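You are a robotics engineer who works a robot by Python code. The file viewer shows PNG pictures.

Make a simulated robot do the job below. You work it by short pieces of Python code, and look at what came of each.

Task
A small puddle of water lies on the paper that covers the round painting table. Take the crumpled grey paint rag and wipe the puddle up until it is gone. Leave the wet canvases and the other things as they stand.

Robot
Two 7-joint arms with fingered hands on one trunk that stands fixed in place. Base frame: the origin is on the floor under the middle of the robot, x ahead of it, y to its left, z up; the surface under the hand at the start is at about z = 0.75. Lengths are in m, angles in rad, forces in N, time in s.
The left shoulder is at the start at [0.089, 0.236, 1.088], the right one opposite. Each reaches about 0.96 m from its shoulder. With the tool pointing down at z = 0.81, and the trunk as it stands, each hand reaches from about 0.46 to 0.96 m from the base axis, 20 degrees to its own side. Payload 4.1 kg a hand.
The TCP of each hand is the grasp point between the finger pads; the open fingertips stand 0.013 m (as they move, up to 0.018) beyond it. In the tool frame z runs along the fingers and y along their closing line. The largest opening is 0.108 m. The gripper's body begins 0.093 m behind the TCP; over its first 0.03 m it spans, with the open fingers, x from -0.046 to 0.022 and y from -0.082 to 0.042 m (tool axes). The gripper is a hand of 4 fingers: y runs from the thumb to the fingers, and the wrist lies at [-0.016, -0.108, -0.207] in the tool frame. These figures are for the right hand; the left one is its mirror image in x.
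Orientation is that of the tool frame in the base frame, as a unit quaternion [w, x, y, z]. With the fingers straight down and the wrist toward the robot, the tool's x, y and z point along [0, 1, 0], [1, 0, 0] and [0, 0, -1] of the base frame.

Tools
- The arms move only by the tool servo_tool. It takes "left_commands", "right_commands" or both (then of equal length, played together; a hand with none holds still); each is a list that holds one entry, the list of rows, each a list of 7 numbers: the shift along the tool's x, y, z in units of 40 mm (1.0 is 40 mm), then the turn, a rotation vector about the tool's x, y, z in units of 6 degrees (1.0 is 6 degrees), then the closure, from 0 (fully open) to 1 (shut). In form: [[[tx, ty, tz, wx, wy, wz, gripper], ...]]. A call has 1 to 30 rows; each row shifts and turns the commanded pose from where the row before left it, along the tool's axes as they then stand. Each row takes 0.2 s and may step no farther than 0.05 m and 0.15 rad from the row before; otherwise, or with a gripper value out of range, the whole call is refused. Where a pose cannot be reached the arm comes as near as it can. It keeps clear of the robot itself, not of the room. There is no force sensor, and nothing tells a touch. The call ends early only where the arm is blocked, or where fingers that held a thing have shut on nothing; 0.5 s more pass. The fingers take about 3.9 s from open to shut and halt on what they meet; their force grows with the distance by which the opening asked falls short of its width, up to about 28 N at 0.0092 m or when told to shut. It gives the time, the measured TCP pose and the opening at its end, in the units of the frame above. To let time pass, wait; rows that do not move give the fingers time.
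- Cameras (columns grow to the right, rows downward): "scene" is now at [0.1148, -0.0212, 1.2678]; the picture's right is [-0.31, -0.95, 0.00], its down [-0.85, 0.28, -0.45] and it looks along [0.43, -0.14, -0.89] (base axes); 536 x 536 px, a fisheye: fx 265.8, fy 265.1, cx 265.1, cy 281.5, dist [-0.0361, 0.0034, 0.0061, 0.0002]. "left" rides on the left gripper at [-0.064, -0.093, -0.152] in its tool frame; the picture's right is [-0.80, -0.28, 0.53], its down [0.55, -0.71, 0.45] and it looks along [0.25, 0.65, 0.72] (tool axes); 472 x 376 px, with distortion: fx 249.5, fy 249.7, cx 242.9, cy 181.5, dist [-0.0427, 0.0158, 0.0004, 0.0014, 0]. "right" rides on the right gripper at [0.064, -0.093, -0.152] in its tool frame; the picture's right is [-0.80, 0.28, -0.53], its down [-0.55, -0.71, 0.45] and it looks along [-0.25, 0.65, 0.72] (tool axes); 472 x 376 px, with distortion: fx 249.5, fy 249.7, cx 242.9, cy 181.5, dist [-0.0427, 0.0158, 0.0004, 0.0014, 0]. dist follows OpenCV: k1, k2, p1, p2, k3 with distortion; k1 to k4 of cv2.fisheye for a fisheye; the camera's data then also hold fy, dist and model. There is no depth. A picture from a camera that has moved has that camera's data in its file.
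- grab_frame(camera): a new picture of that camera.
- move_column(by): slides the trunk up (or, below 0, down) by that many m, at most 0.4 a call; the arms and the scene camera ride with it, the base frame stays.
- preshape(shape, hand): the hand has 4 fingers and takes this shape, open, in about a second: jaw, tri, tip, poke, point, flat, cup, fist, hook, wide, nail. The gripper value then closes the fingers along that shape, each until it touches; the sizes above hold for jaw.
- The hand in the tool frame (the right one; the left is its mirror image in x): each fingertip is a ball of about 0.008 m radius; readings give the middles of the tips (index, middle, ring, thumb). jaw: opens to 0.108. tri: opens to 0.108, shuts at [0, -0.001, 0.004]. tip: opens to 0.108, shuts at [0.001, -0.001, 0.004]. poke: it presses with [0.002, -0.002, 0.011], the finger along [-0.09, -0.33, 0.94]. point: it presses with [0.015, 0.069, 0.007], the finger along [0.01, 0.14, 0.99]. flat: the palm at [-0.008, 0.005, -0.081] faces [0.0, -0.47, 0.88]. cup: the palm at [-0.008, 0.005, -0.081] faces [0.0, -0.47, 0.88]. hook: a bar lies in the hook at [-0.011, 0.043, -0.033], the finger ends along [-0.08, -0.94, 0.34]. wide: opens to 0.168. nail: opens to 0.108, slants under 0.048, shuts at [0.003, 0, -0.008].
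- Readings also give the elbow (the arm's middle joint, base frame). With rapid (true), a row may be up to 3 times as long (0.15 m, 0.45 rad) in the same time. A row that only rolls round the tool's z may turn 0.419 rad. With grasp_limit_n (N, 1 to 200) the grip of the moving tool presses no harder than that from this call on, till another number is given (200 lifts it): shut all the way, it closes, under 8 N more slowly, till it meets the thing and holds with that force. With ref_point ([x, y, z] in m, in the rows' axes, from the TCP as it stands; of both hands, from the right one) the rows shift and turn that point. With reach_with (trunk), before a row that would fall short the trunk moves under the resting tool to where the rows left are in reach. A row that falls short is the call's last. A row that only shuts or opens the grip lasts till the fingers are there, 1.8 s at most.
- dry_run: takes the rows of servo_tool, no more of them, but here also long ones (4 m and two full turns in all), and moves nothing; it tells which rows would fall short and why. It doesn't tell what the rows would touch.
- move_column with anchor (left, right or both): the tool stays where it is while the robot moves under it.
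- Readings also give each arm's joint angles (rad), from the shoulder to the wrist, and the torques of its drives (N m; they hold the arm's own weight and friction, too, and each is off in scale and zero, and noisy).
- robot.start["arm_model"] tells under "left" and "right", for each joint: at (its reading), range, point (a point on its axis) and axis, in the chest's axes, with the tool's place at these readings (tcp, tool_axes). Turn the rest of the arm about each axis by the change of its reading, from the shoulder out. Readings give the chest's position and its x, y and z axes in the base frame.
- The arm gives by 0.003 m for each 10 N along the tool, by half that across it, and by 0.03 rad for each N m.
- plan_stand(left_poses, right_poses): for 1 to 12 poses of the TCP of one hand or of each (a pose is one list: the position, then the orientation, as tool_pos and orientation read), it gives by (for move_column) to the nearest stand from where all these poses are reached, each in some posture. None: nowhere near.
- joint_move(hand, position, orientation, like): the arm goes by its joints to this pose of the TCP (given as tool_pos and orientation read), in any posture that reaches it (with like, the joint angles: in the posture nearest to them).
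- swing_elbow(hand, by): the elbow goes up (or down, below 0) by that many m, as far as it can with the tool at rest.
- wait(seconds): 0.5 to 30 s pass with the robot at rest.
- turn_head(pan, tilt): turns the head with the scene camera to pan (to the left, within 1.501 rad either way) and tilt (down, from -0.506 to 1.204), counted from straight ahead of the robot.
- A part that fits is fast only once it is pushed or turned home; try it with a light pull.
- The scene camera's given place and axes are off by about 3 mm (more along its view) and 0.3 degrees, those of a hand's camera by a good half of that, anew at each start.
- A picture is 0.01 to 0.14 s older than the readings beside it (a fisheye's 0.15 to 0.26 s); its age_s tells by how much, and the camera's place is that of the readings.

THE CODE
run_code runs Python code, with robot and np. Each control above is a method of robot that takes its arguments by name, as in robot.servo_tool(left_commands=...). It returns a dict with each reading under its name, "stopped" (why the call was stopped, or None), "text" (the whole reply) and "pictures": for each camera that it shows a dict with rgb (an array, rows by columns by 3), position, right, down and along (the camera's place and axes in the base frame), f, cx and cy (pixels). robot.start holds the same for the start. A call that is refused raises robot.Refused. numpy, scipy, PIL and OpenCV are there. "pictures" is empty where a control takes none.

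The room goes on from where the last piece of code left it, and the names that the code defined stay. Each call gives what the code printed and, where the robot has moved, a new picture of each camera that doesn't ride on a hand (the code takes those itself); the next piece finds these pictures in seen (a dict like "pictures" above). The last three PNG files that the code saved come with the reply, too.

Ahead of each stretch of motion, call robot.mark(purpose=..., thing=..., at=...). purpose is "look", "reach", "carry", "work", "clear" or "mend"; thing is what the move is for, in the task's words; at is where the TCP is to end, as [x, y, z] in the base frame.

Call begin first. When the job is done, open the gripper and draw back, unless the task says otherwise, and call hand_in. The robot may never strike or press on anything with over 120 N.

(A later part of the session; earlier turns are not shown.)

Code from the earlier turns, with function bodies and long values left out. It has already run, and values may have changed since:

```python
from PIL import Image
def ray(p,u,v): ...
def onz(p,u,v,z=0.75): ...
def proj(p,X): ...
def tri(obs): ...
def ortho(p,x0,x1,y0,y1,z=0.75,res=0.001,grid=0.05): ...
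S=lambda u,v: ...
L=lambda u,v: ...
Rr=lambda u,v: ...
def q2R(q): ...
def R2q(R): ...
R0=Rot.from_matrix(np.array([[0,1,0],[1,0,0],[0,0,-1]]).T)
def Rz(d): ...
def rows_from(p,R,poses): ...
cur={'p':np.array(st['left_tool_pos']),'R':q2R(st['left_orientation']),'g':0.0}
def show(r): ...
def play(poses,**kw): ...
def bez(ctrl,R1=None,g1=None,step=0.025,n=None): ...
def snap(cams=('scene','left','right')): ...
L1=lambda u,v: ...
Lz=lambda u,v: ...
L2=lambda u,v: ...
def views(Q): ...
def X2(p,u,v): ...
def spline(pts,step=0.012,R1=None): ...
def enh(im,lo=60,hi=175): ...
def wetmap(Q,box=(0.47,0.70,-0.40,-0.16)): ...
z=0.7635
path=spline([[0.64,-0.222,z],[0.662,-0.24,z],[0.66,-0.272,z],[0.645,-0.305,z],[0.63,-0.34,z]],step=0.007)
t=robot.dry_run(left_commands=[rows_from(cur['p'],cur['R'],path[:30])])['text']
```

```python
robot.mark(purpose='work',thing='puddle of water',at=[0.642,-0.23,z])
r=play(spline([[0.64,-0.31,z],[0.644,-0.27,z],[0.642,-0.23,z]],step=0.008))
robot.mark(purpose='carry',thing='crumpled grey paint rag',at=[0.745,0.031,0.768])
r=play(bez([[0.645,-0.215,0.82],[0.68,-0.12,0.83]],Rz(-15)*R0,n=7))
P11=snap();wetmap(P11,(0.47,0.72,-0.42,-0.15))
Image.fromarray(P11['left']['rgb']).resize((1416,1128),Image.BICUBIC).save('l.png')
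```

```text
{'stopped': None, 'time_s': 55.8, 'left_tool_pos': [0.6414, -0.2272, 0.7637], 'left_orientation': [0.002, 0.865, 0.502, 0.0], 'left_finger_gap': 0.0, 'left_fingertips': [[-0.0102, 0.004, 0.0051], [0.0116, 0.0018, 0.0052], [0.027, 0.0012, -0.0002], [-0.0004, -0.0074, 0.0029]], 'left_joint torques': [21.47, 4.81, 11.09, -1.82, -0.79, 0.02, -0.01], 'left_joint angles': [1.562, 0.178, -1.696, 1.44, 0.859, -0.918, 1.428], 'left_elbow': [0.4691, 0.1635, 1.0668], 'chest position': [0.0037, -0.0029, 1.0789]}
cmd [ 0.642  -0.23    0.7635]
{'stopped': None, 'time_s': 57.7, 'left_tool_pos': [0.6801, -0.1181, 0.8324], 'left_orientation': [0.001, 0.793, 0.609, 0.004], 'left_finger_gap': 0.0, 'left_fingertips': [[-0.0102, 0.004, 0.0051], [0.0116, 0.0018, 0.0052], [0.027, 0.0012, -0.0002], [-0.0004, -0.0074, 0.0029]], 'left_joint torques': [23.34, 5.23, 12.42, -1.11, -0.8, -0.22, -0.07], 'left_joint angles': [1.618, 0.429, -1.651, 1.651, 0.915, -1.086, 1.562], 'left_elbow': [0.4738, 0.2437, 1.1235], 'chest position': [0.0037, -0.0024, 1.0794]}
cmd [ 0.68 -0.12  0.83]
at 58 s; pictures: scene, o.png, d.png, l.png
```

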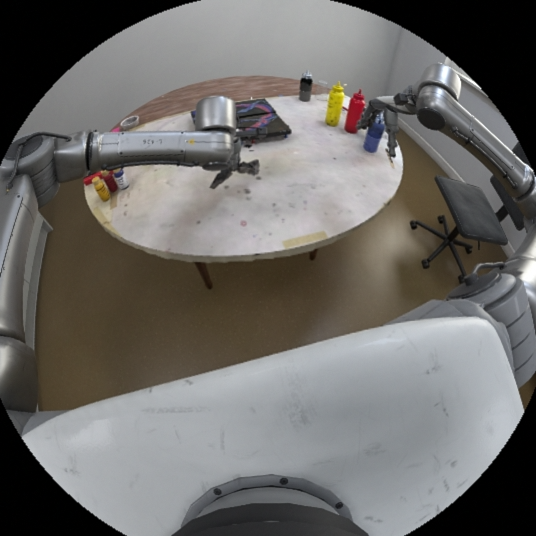

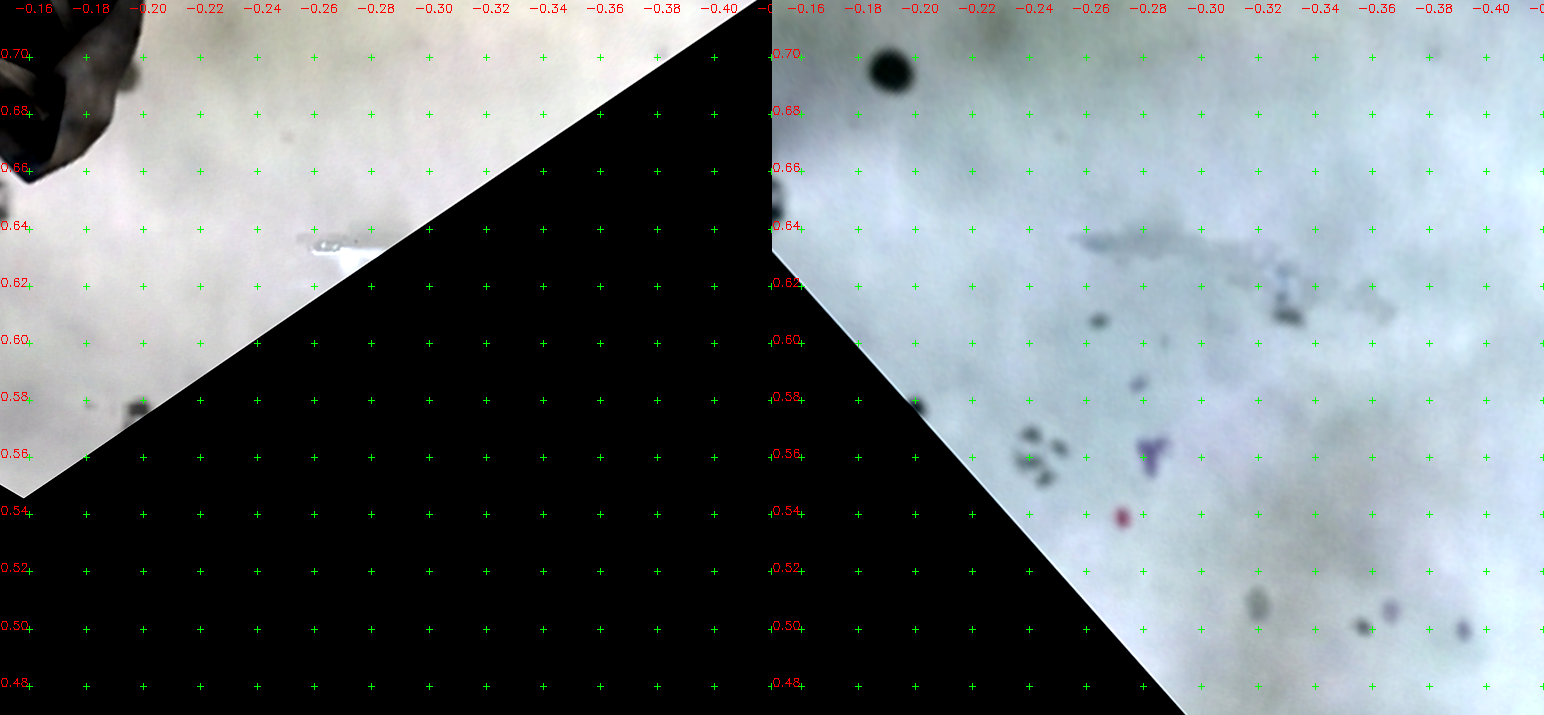

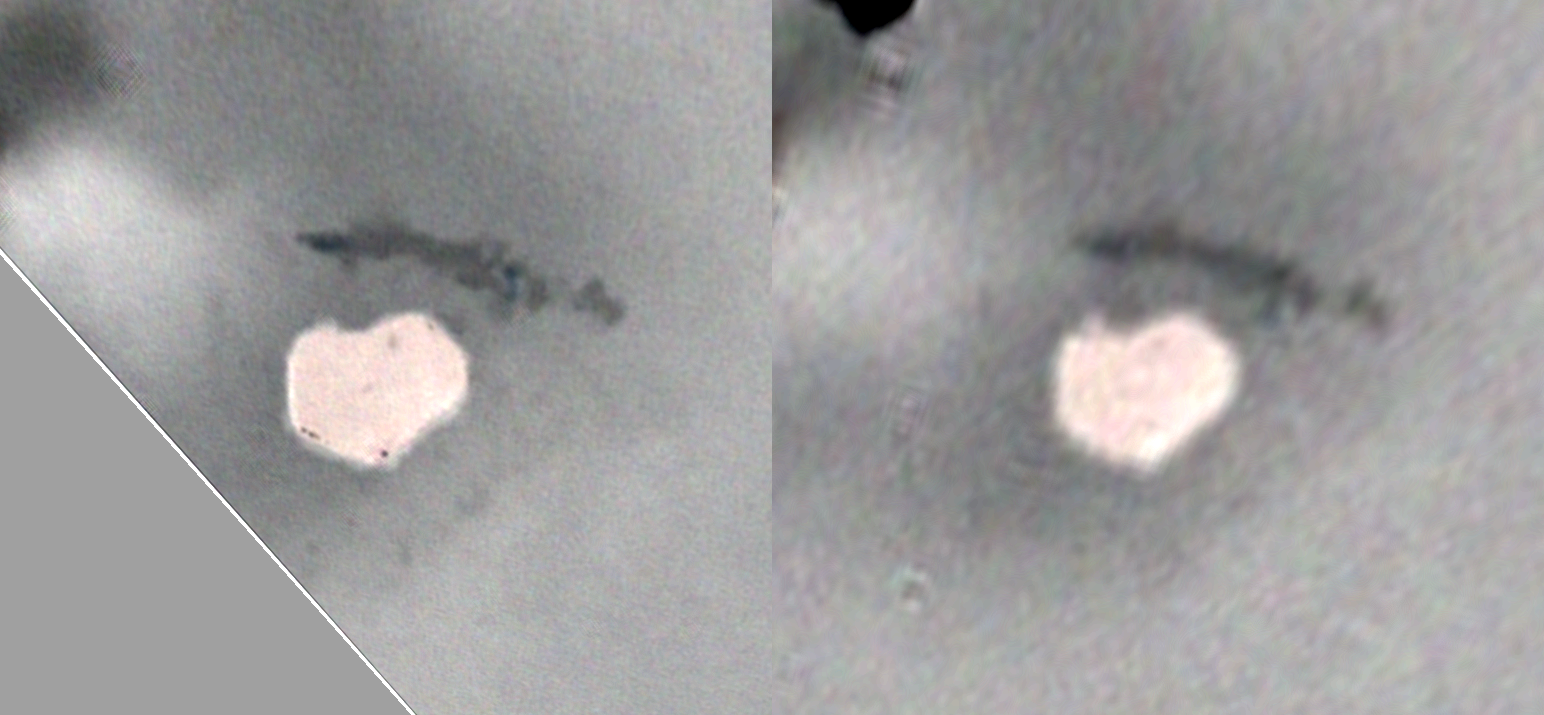

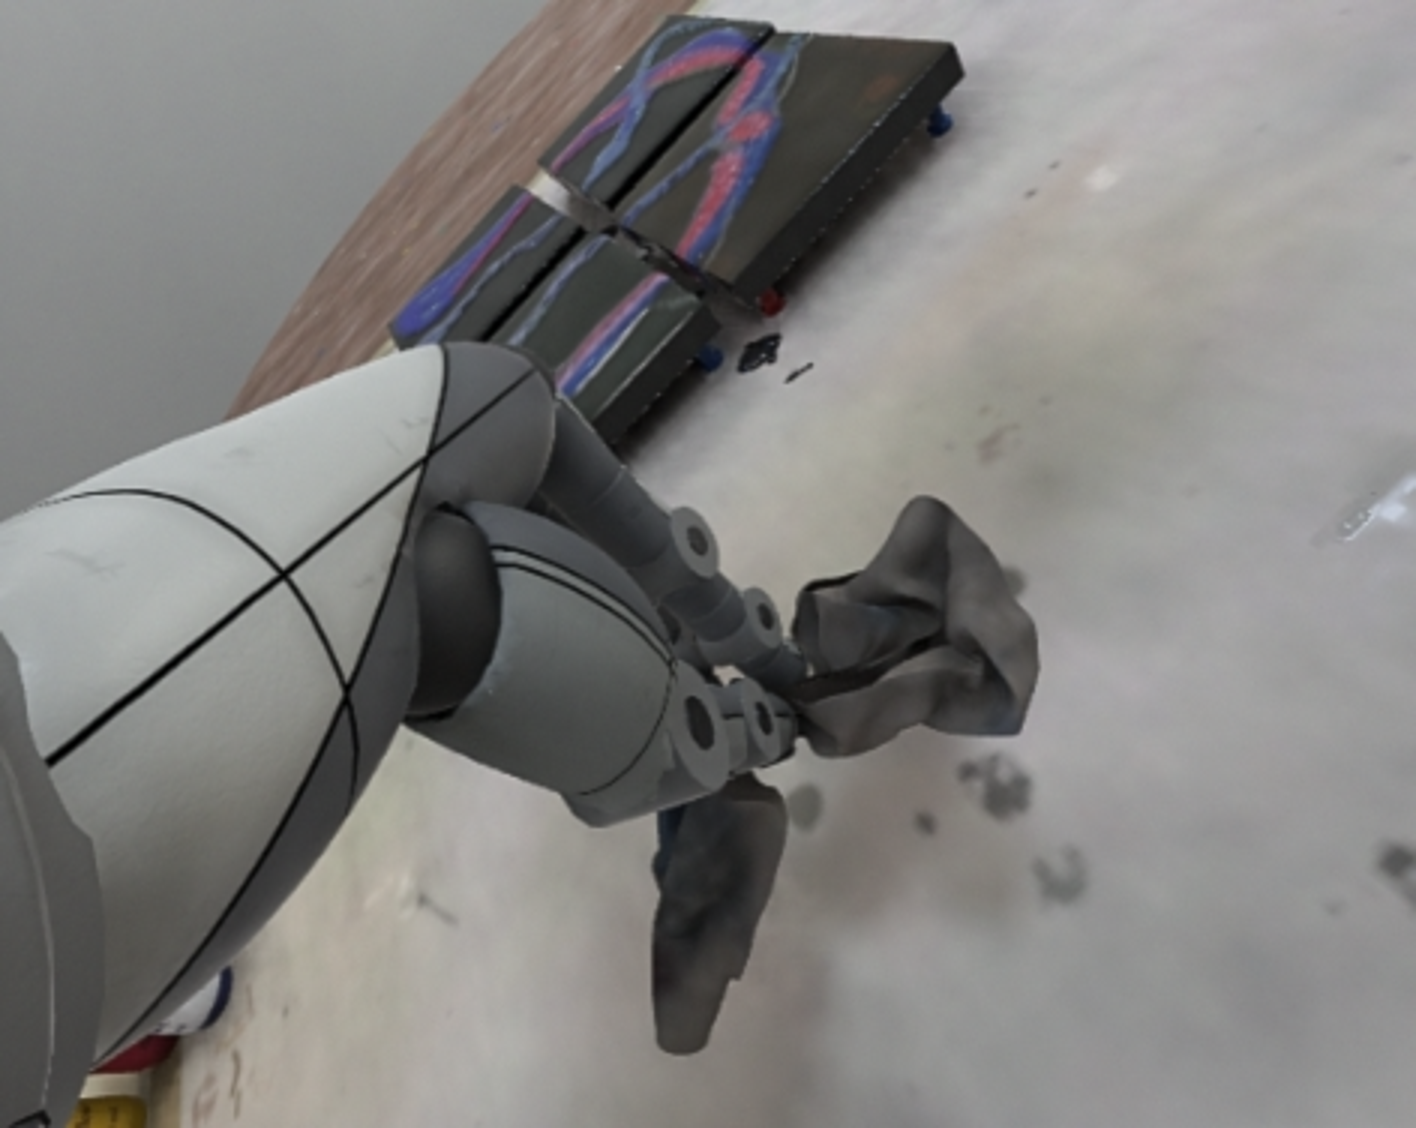

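```python
z=0.7632
save=dict(cur)
p1=bez([[0.665,-0.20,0.82],[0.66,-0.225,z]],Rz(-30)*R0,n=7)
cur.update(p=p1[-1][0],R=p1[-1][1])
p2=spline([[0.662,-0.27,z],[0.652,-0.315,z],[0.638,-0.355,z],[0.622,-0.355,z],[0.626,-0.32,z],[0.642,-0.28,z],[0.648,-0.245,z],[0.662,-0.24,z],[0.668,-0.275,z],[0.66,-0.32,z],[0.646,-0.335,z],[0.645,-0.305,z],[0.655,-0.265,z],[0.66,-0.21,z]],step=0.008)
cur.update(save)
t=robot.dry_run(left_commands=[rows_from(cur['p'],cur['R'],(p1+p2)[2::3][:30])])['text'];print(len(p2),t)
if t.startswith('every'):
    robot.mark(purpose='work',thing='puddle of water',at=[0.66,-0.21,z])
    r=play(p1+p2)
    if not r['stopped']:
        robot.mark(purpose='carry',thing='crumpled grey paint rag',at=[0.745,0.031,0.768])
        r=play(bez([[0.662,-0.195,0.82],[0.685,-0.125,0.83]],Rz(-18)*R0,n=6))
    P12=snap();wetmap(P12,(0.47,0.72,-0.42,-0.15))
    Image.fromarray(P12['left']['rgb']).resize((1416,1128),Image.BICUBIC).save('l.png')
```

```text
65 left hand would fall short: row 8 (row 8: the arm would meet the robot's body; short by 0.018 m and 0.0 rad; another posture of the arm reaches the last pose; with reach_with the robot looks for a place from which the rows are in reach)
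left fingertips at the last pose, as now bent (base frame): [[0.659, -0.218, 0.759], [0.667, -0.199, 0.759], [0.674, -0.185, 0.764], [0.653, -0.205, 0.761]]
at 58 s; pictures: scene
```

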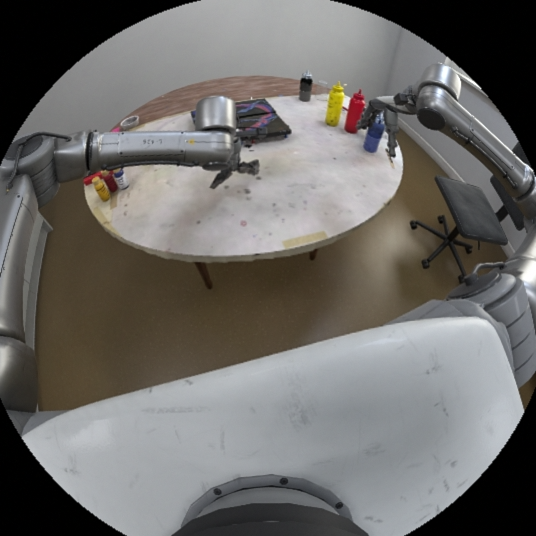

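```python
save=dict(cur)
cur.update(p=p1[-1][0],R=p1[-1][1])
p2=spline([[0.662,-0.27,z],[0.654,-0.31,z],[0.642,-0.336,z],[0.628,-0.334,z],[0.631,-0.308,z],[0.642,-0.278,z],[0.648,-0.245,z],[0.662,-0.24,z],[0.668,-0.275,z],[0.66,-0.315,z],[0.646,-0.33,z],[0.645,-0.303,z],[0.655,-0.265,z],[0.66,-0.21,z]],step=0.008)
cur.update(save)
t=robot.dry_run(left_commands=[rows_from(cur['p'],cur['R'],(p1+p2)[2::3][:30])])['text'];print(len(p2),t)
if t.startswith('every'):
    robot.mark(purpose='work',thing='puddle of water',at=[0.66,-0.21,z])
    r=play(p1+p2)
    if not r['stopped']:
        robot.mark(purpose='carry',thing='crumpled grey paint rag',at=[0.745,0.031,0.768])
        r=play(bez([[0.662,-0.195,0.82],[0.685,-0.125,0.83]],Rz(-18)*R0,n=6))
    P12=snap();wetmap(P12,(0.47,0.72,-0.42,-0.15))
    Image.fromarray(P12['left']['rgb']).resize((1416,1128),Image.BICUBIC).save('l.png')
```

```text
58 every row is in reach
left fingertips at the last pose, as now bent (base frame): [[0.658, -0.234, 0.759], [0.667, -0.215, 0.759], [0.674, -0.201, 0.764], [0.652, -0.221, 0.761]]
{'stopped': None, 'time_s': 72.7, 'left_tool_pos': [0.6609, -0.2072, 0.7642], 'left_orientation': [0.001, 0.866, 0.501, 0.002], 'left_finger_gap': 0.0, 'left_fingertips': [[-0.0098, 0.0037, 0.0057], [0.0116, 0.0018, 0.0052], [0.027, 0.0012, -0.0002], [-0.0004, -0.0074, 0.0029]], 'left_joint torques': [22.82, 5.32, 11.1, -1.65, -0.78, 0.08, 0.01], 'left_joint angles': [1.562, 0.218, -1.705, 1.435, 0.876, -0.883, 1.389], 'left_elbow': [0.4714, 0.1738, 1.0712], 'chest position': [0.0037, -0.0027, 1.0784]}
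cmd [ 0.66   -0.21    0.7632]
{'stopped': None, 'time_s': 74.4, 'left_tool_pos': [0.6845, -0.1203, 0.8317], 'left_orientation': [0.001, 0.81, 0.587, 0.002], 'left_finger_gap': 0.0, 'left_fingertips': [[-0.0098, 0.0037, 0.0057], [0.0116, 0.0018, 0.0052], [0.027, 0.0012, -0.0002], [-0.0004, -0.0074, 0.0029]], 'left_joint torques': [22.56, 5.58, 12.37, -1.36, -0.93, -0.02, 0.05], 'left_joint angles': [1.63, 0.429, -1.669, 1.627, 0.934, -1.023, 1.504], 'left_elbow': [0.4778, 0.2432, 1.1238], 'chest position': [0.0038, -0.0024, 1.0789]}
cmd [ 0.685 -0.125  0.83 ]
at 75 s; pictures: scene, o.png, d.png, l.png
```

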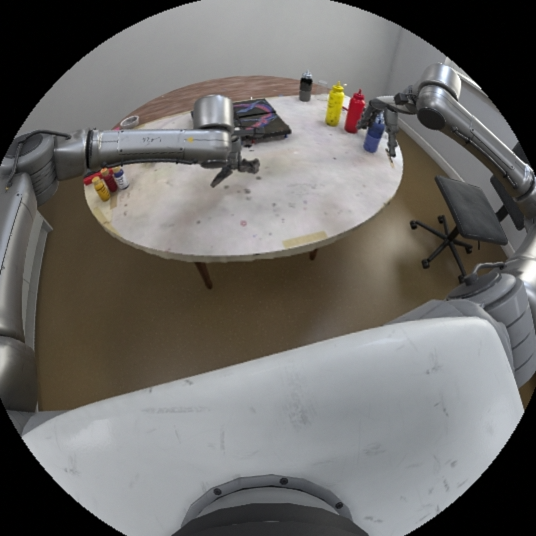

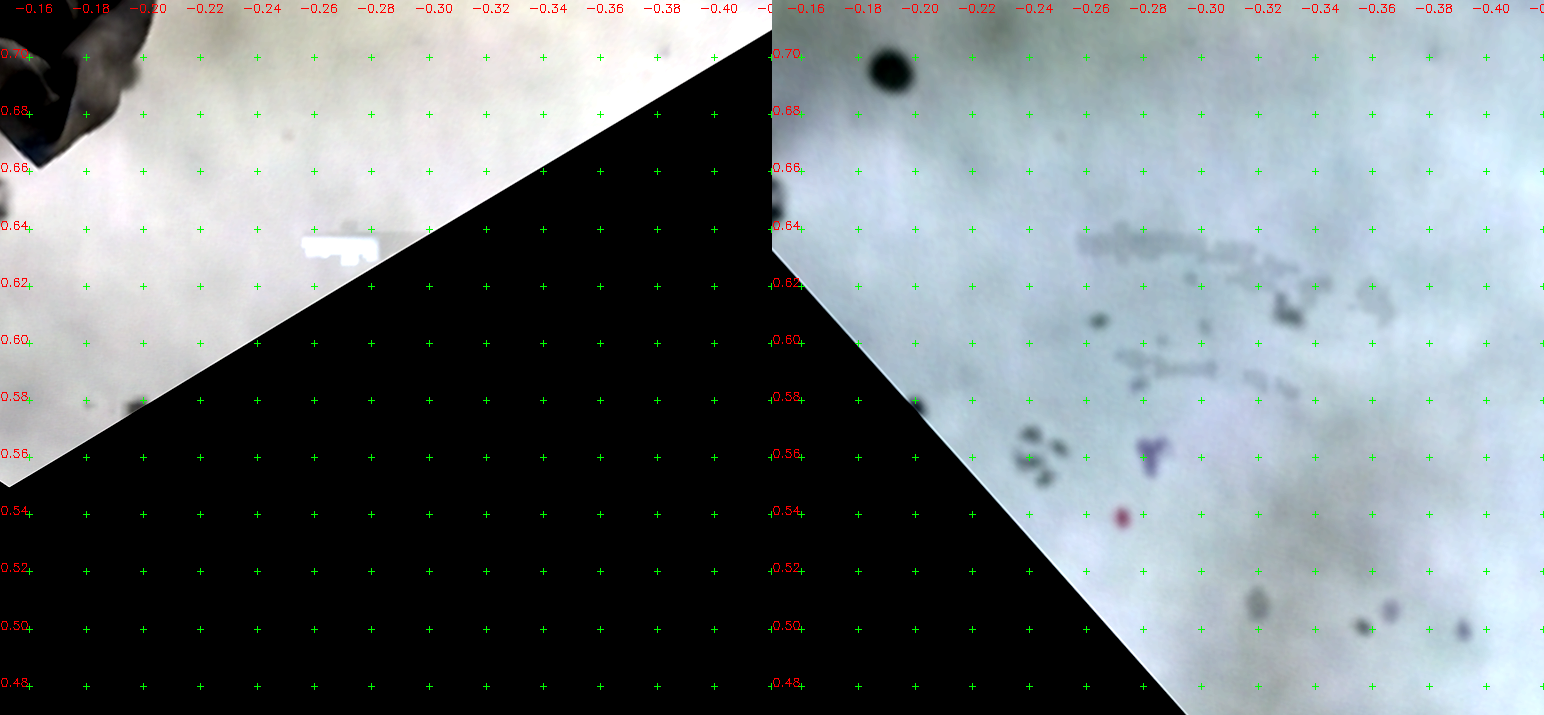

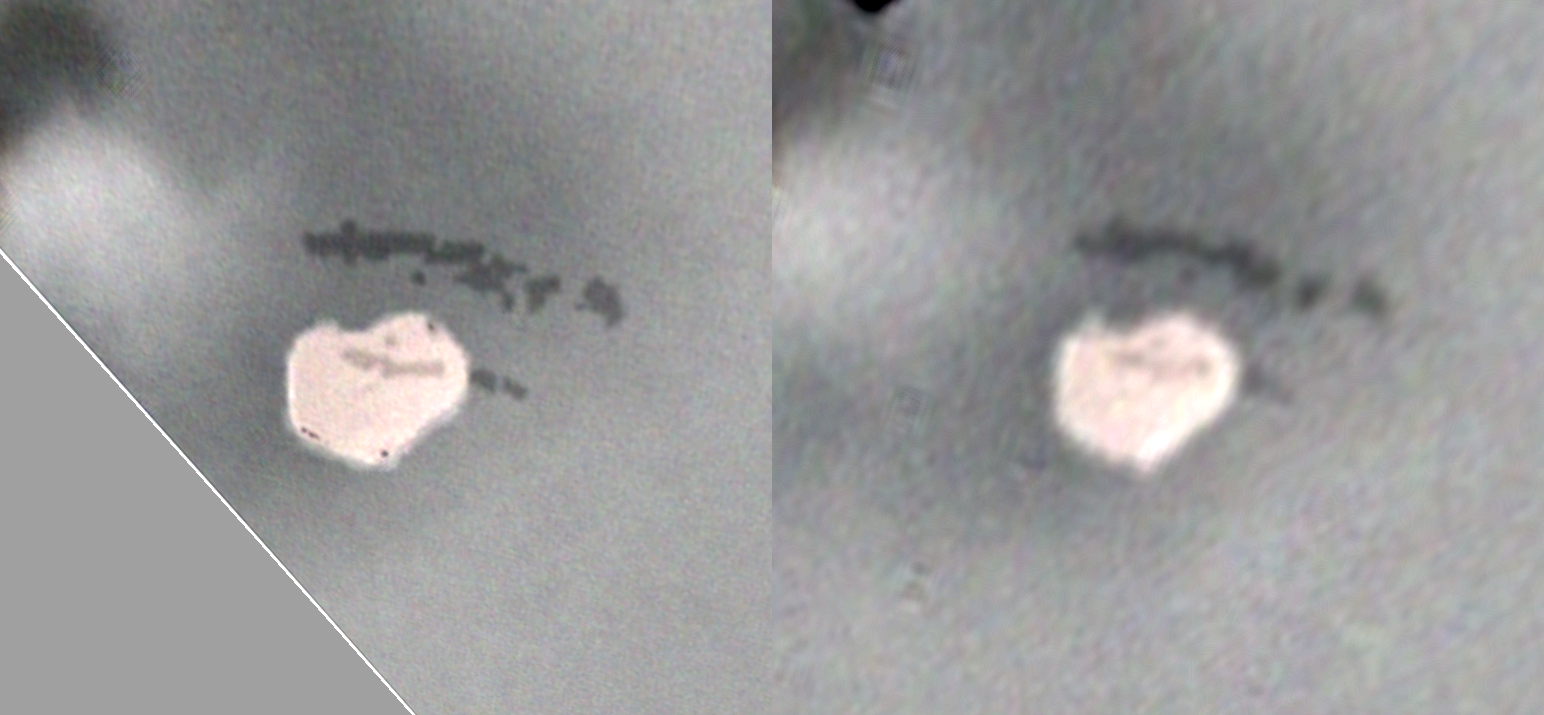

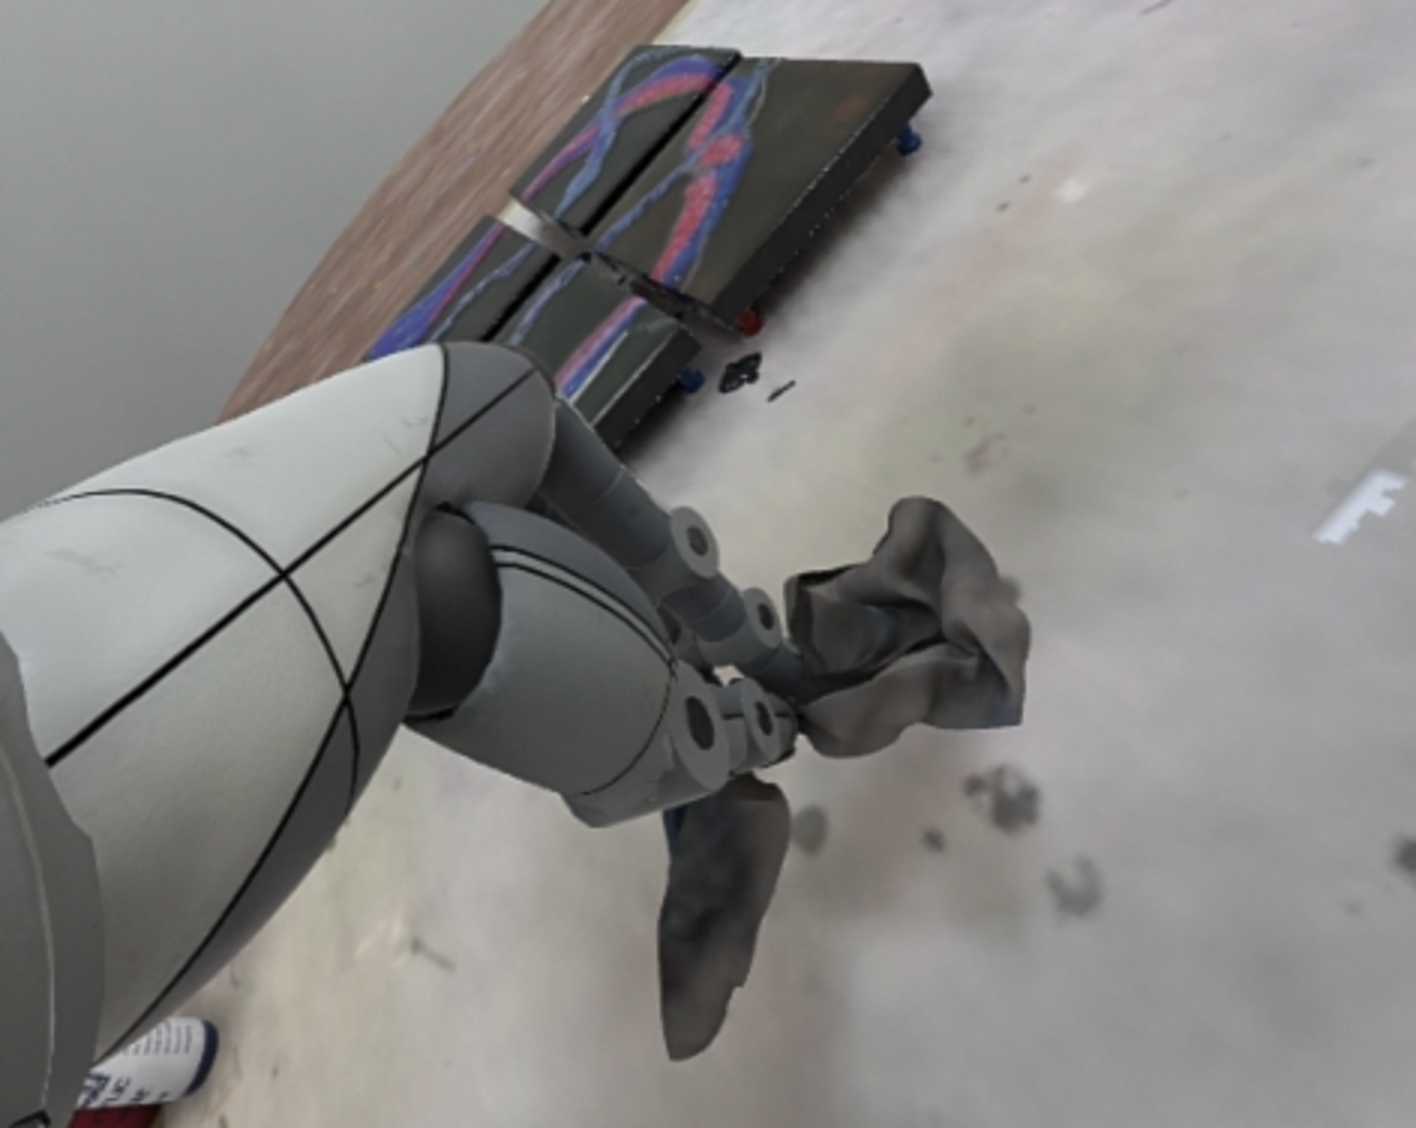

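```python
robot.mark(purpose='carry',thing='crumpled grey paint rag',at=[0.745,0.031,0.767])
r=play(bez([[0.715,-0.04,0.84],[0.745,0.031,0.84],[0.745,0.031,0.767]],Rz(2)*R0,n=11))
P13=snap();wetmap(P13,(0.47,0.72,-0.42,-0.15))
Image.fromarray(P13['left']['rgb']).resize((944,752),Image.BICUBIC).save('l.png')
```

```text
{'stopped': None, 'time_s': 77.4, 'left_tool_pos': [0.7446, 0.0332, 0.7682], 'left_orientation': [0.0, 0.696, 0.718, 0.0], 'left_finger_gap': 0.0, 'left_fingertips': [[-0.0098, 0.0037, 0.0057], [0.0116, 0.0018, 0.0052], [0.027, 0.0012, -0.0002], [-0.0004, -0.0074, 0.0029]], 'left_joint torques': [22.76, 5.79, 12.06, -0.34, -0.9, -0.21, 0.11], 'left_joint angles': [1.484, 0.606, -1.724, 1.597, 0.826, -1.049, 1.674], 'left_elbow': [0.4644, 0.3244, 1.0854], 'chest position': [0.0039, -0.0014, 1.0779]}
cmd [0.745 0.031 0.767]
at 77 s; pictures: scene, o.png, d.png, l.png
```

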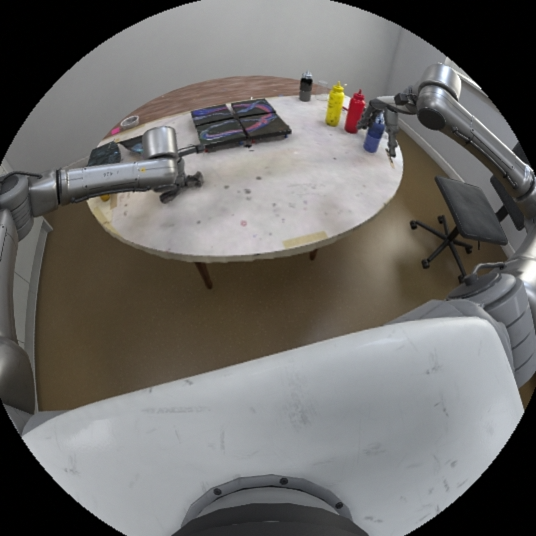

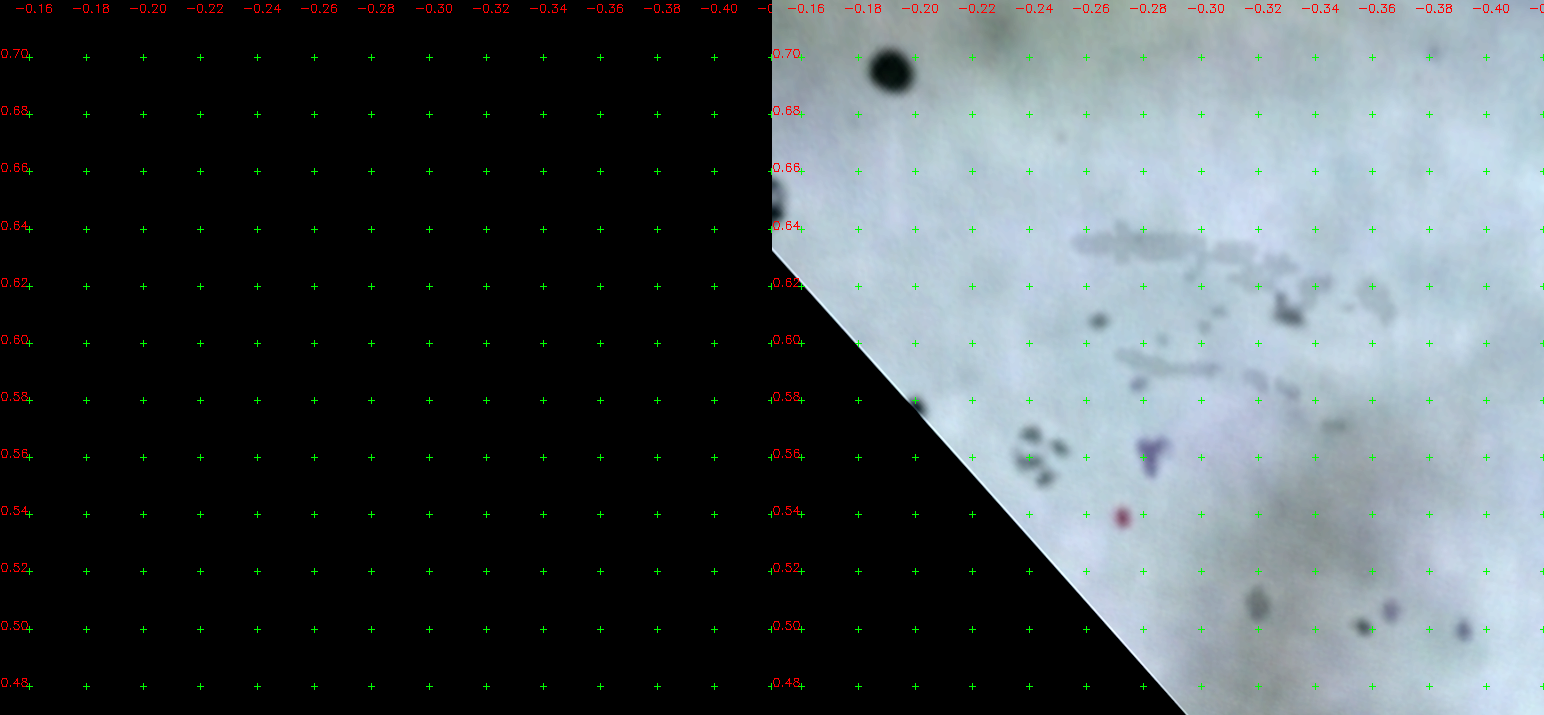

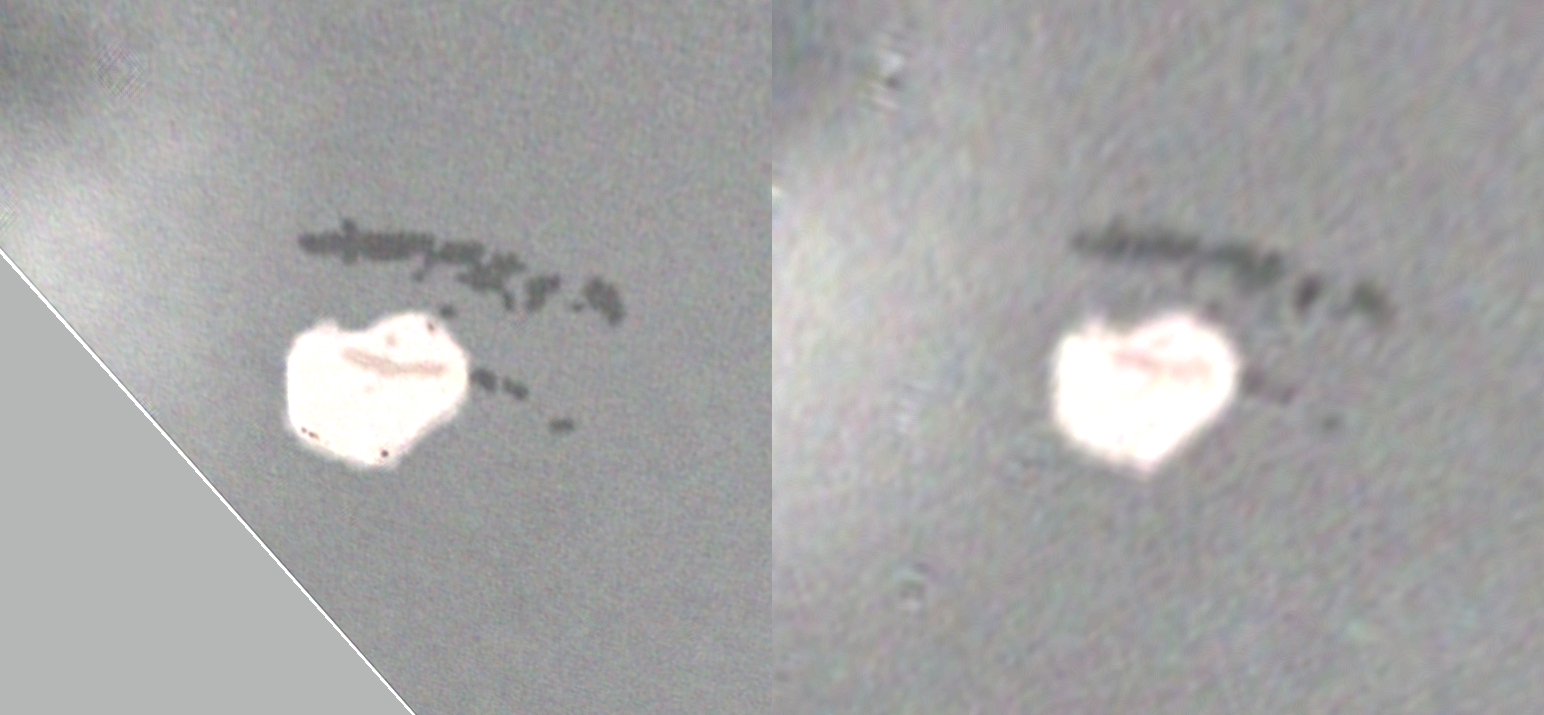

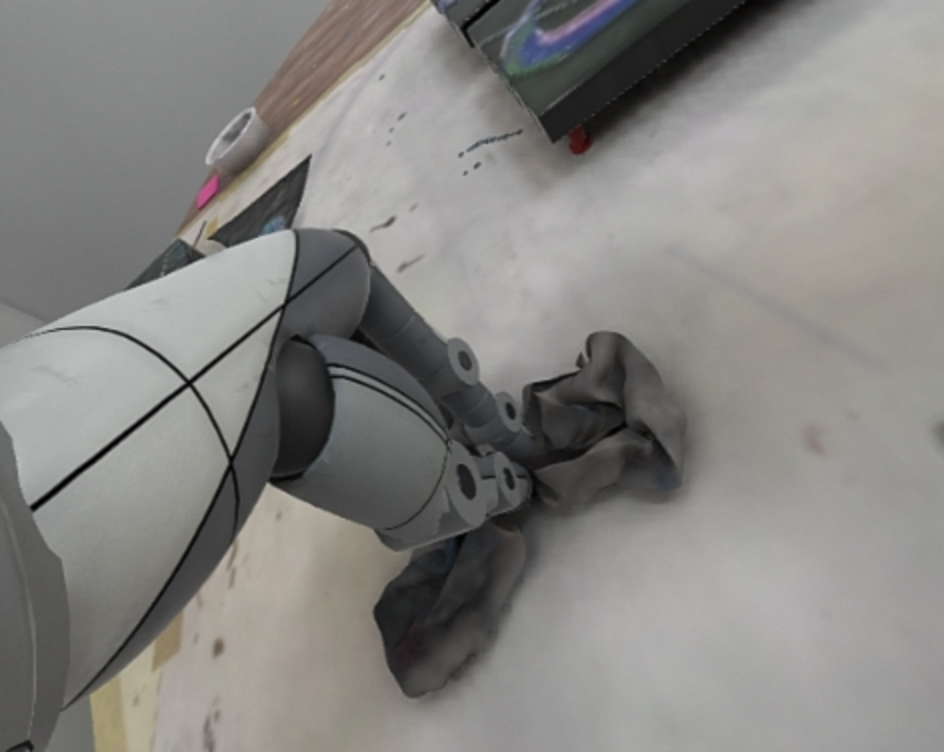

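```python
r=robot.wait(seconds=15)
P14=snap();wetmap(P14,(0.47,0.72,-0.42,-0.15))
```

```text
at 92 s; pictures: scene, o.png, d.png
```

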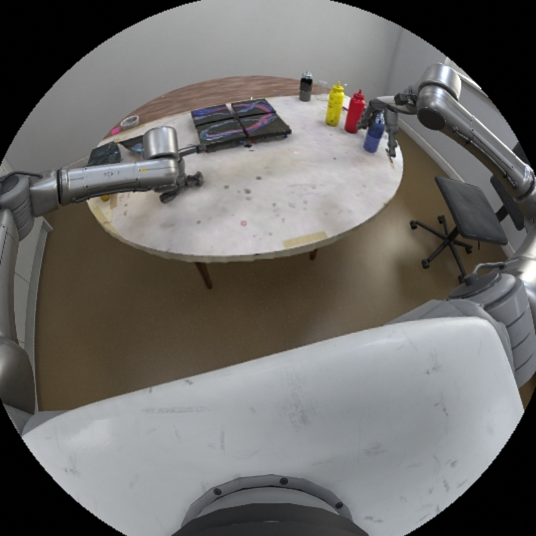

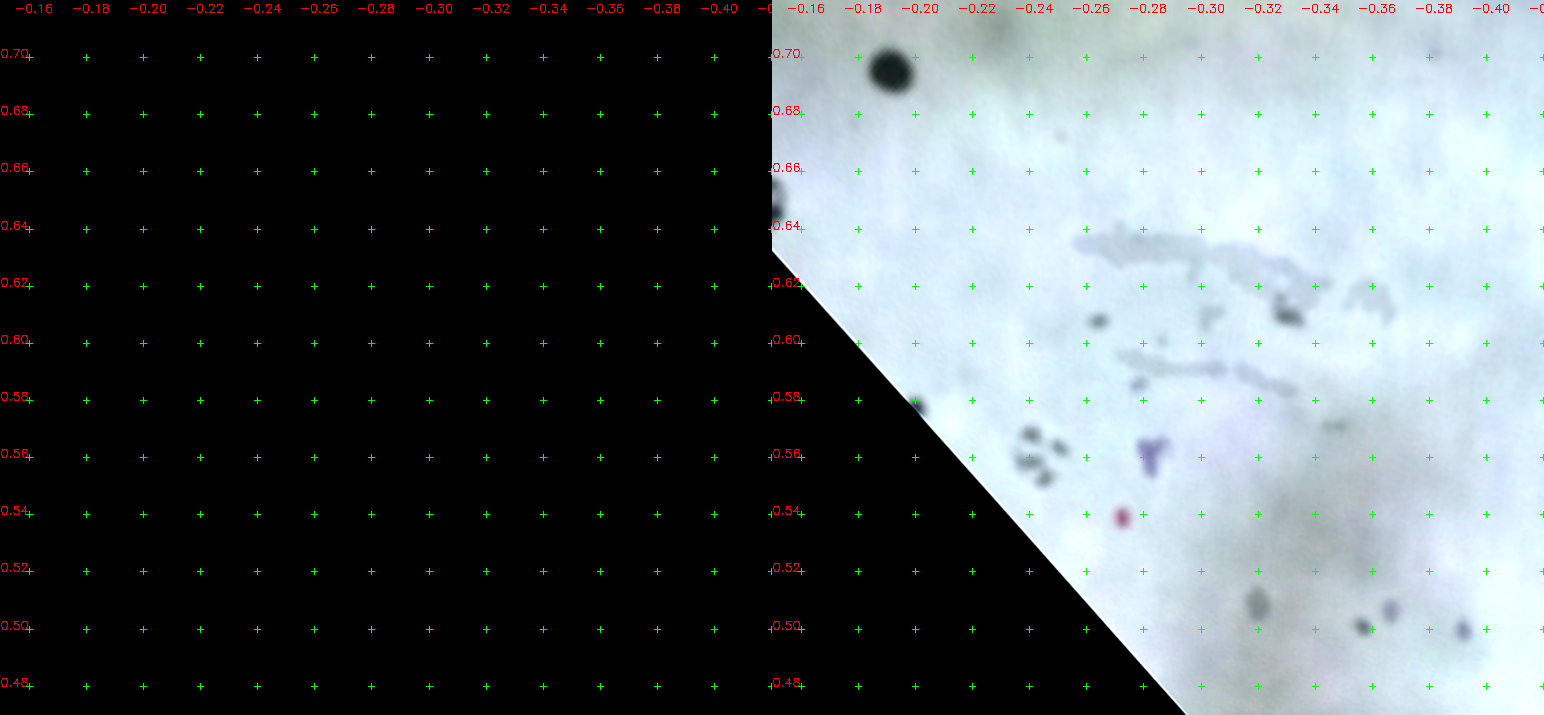

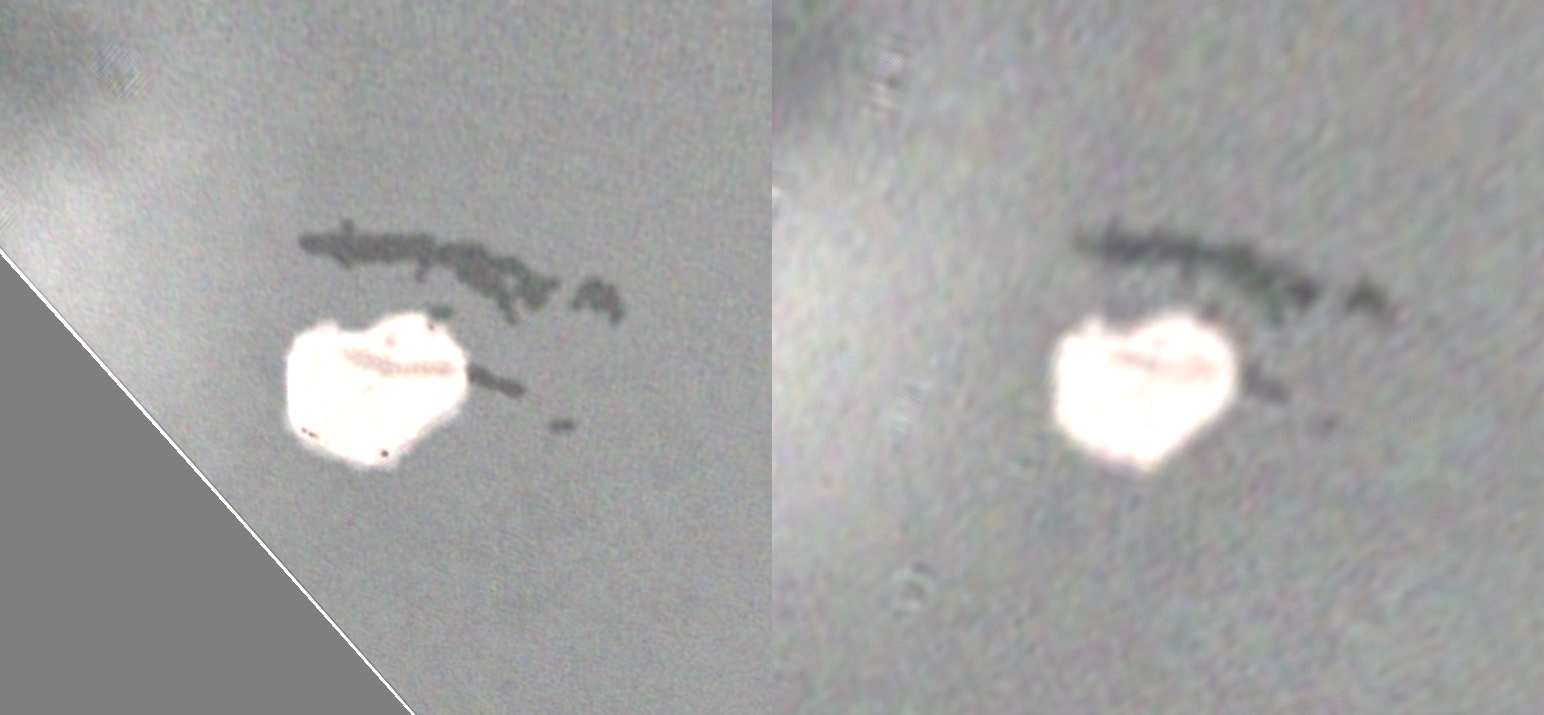

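```python
r=robot.wait(seconds=30)
P15=snap();wetmap(P15,(0.47,0.72,-0.42,-0.15))
Image.fromarray(P15['right']['rgb']).crop((0,110,200,270)).resize((1200,960),Image.BICUBIC).save('r.png')
```

```text
at 122 s; pictures: scene, o.png, d.png, r.png
```

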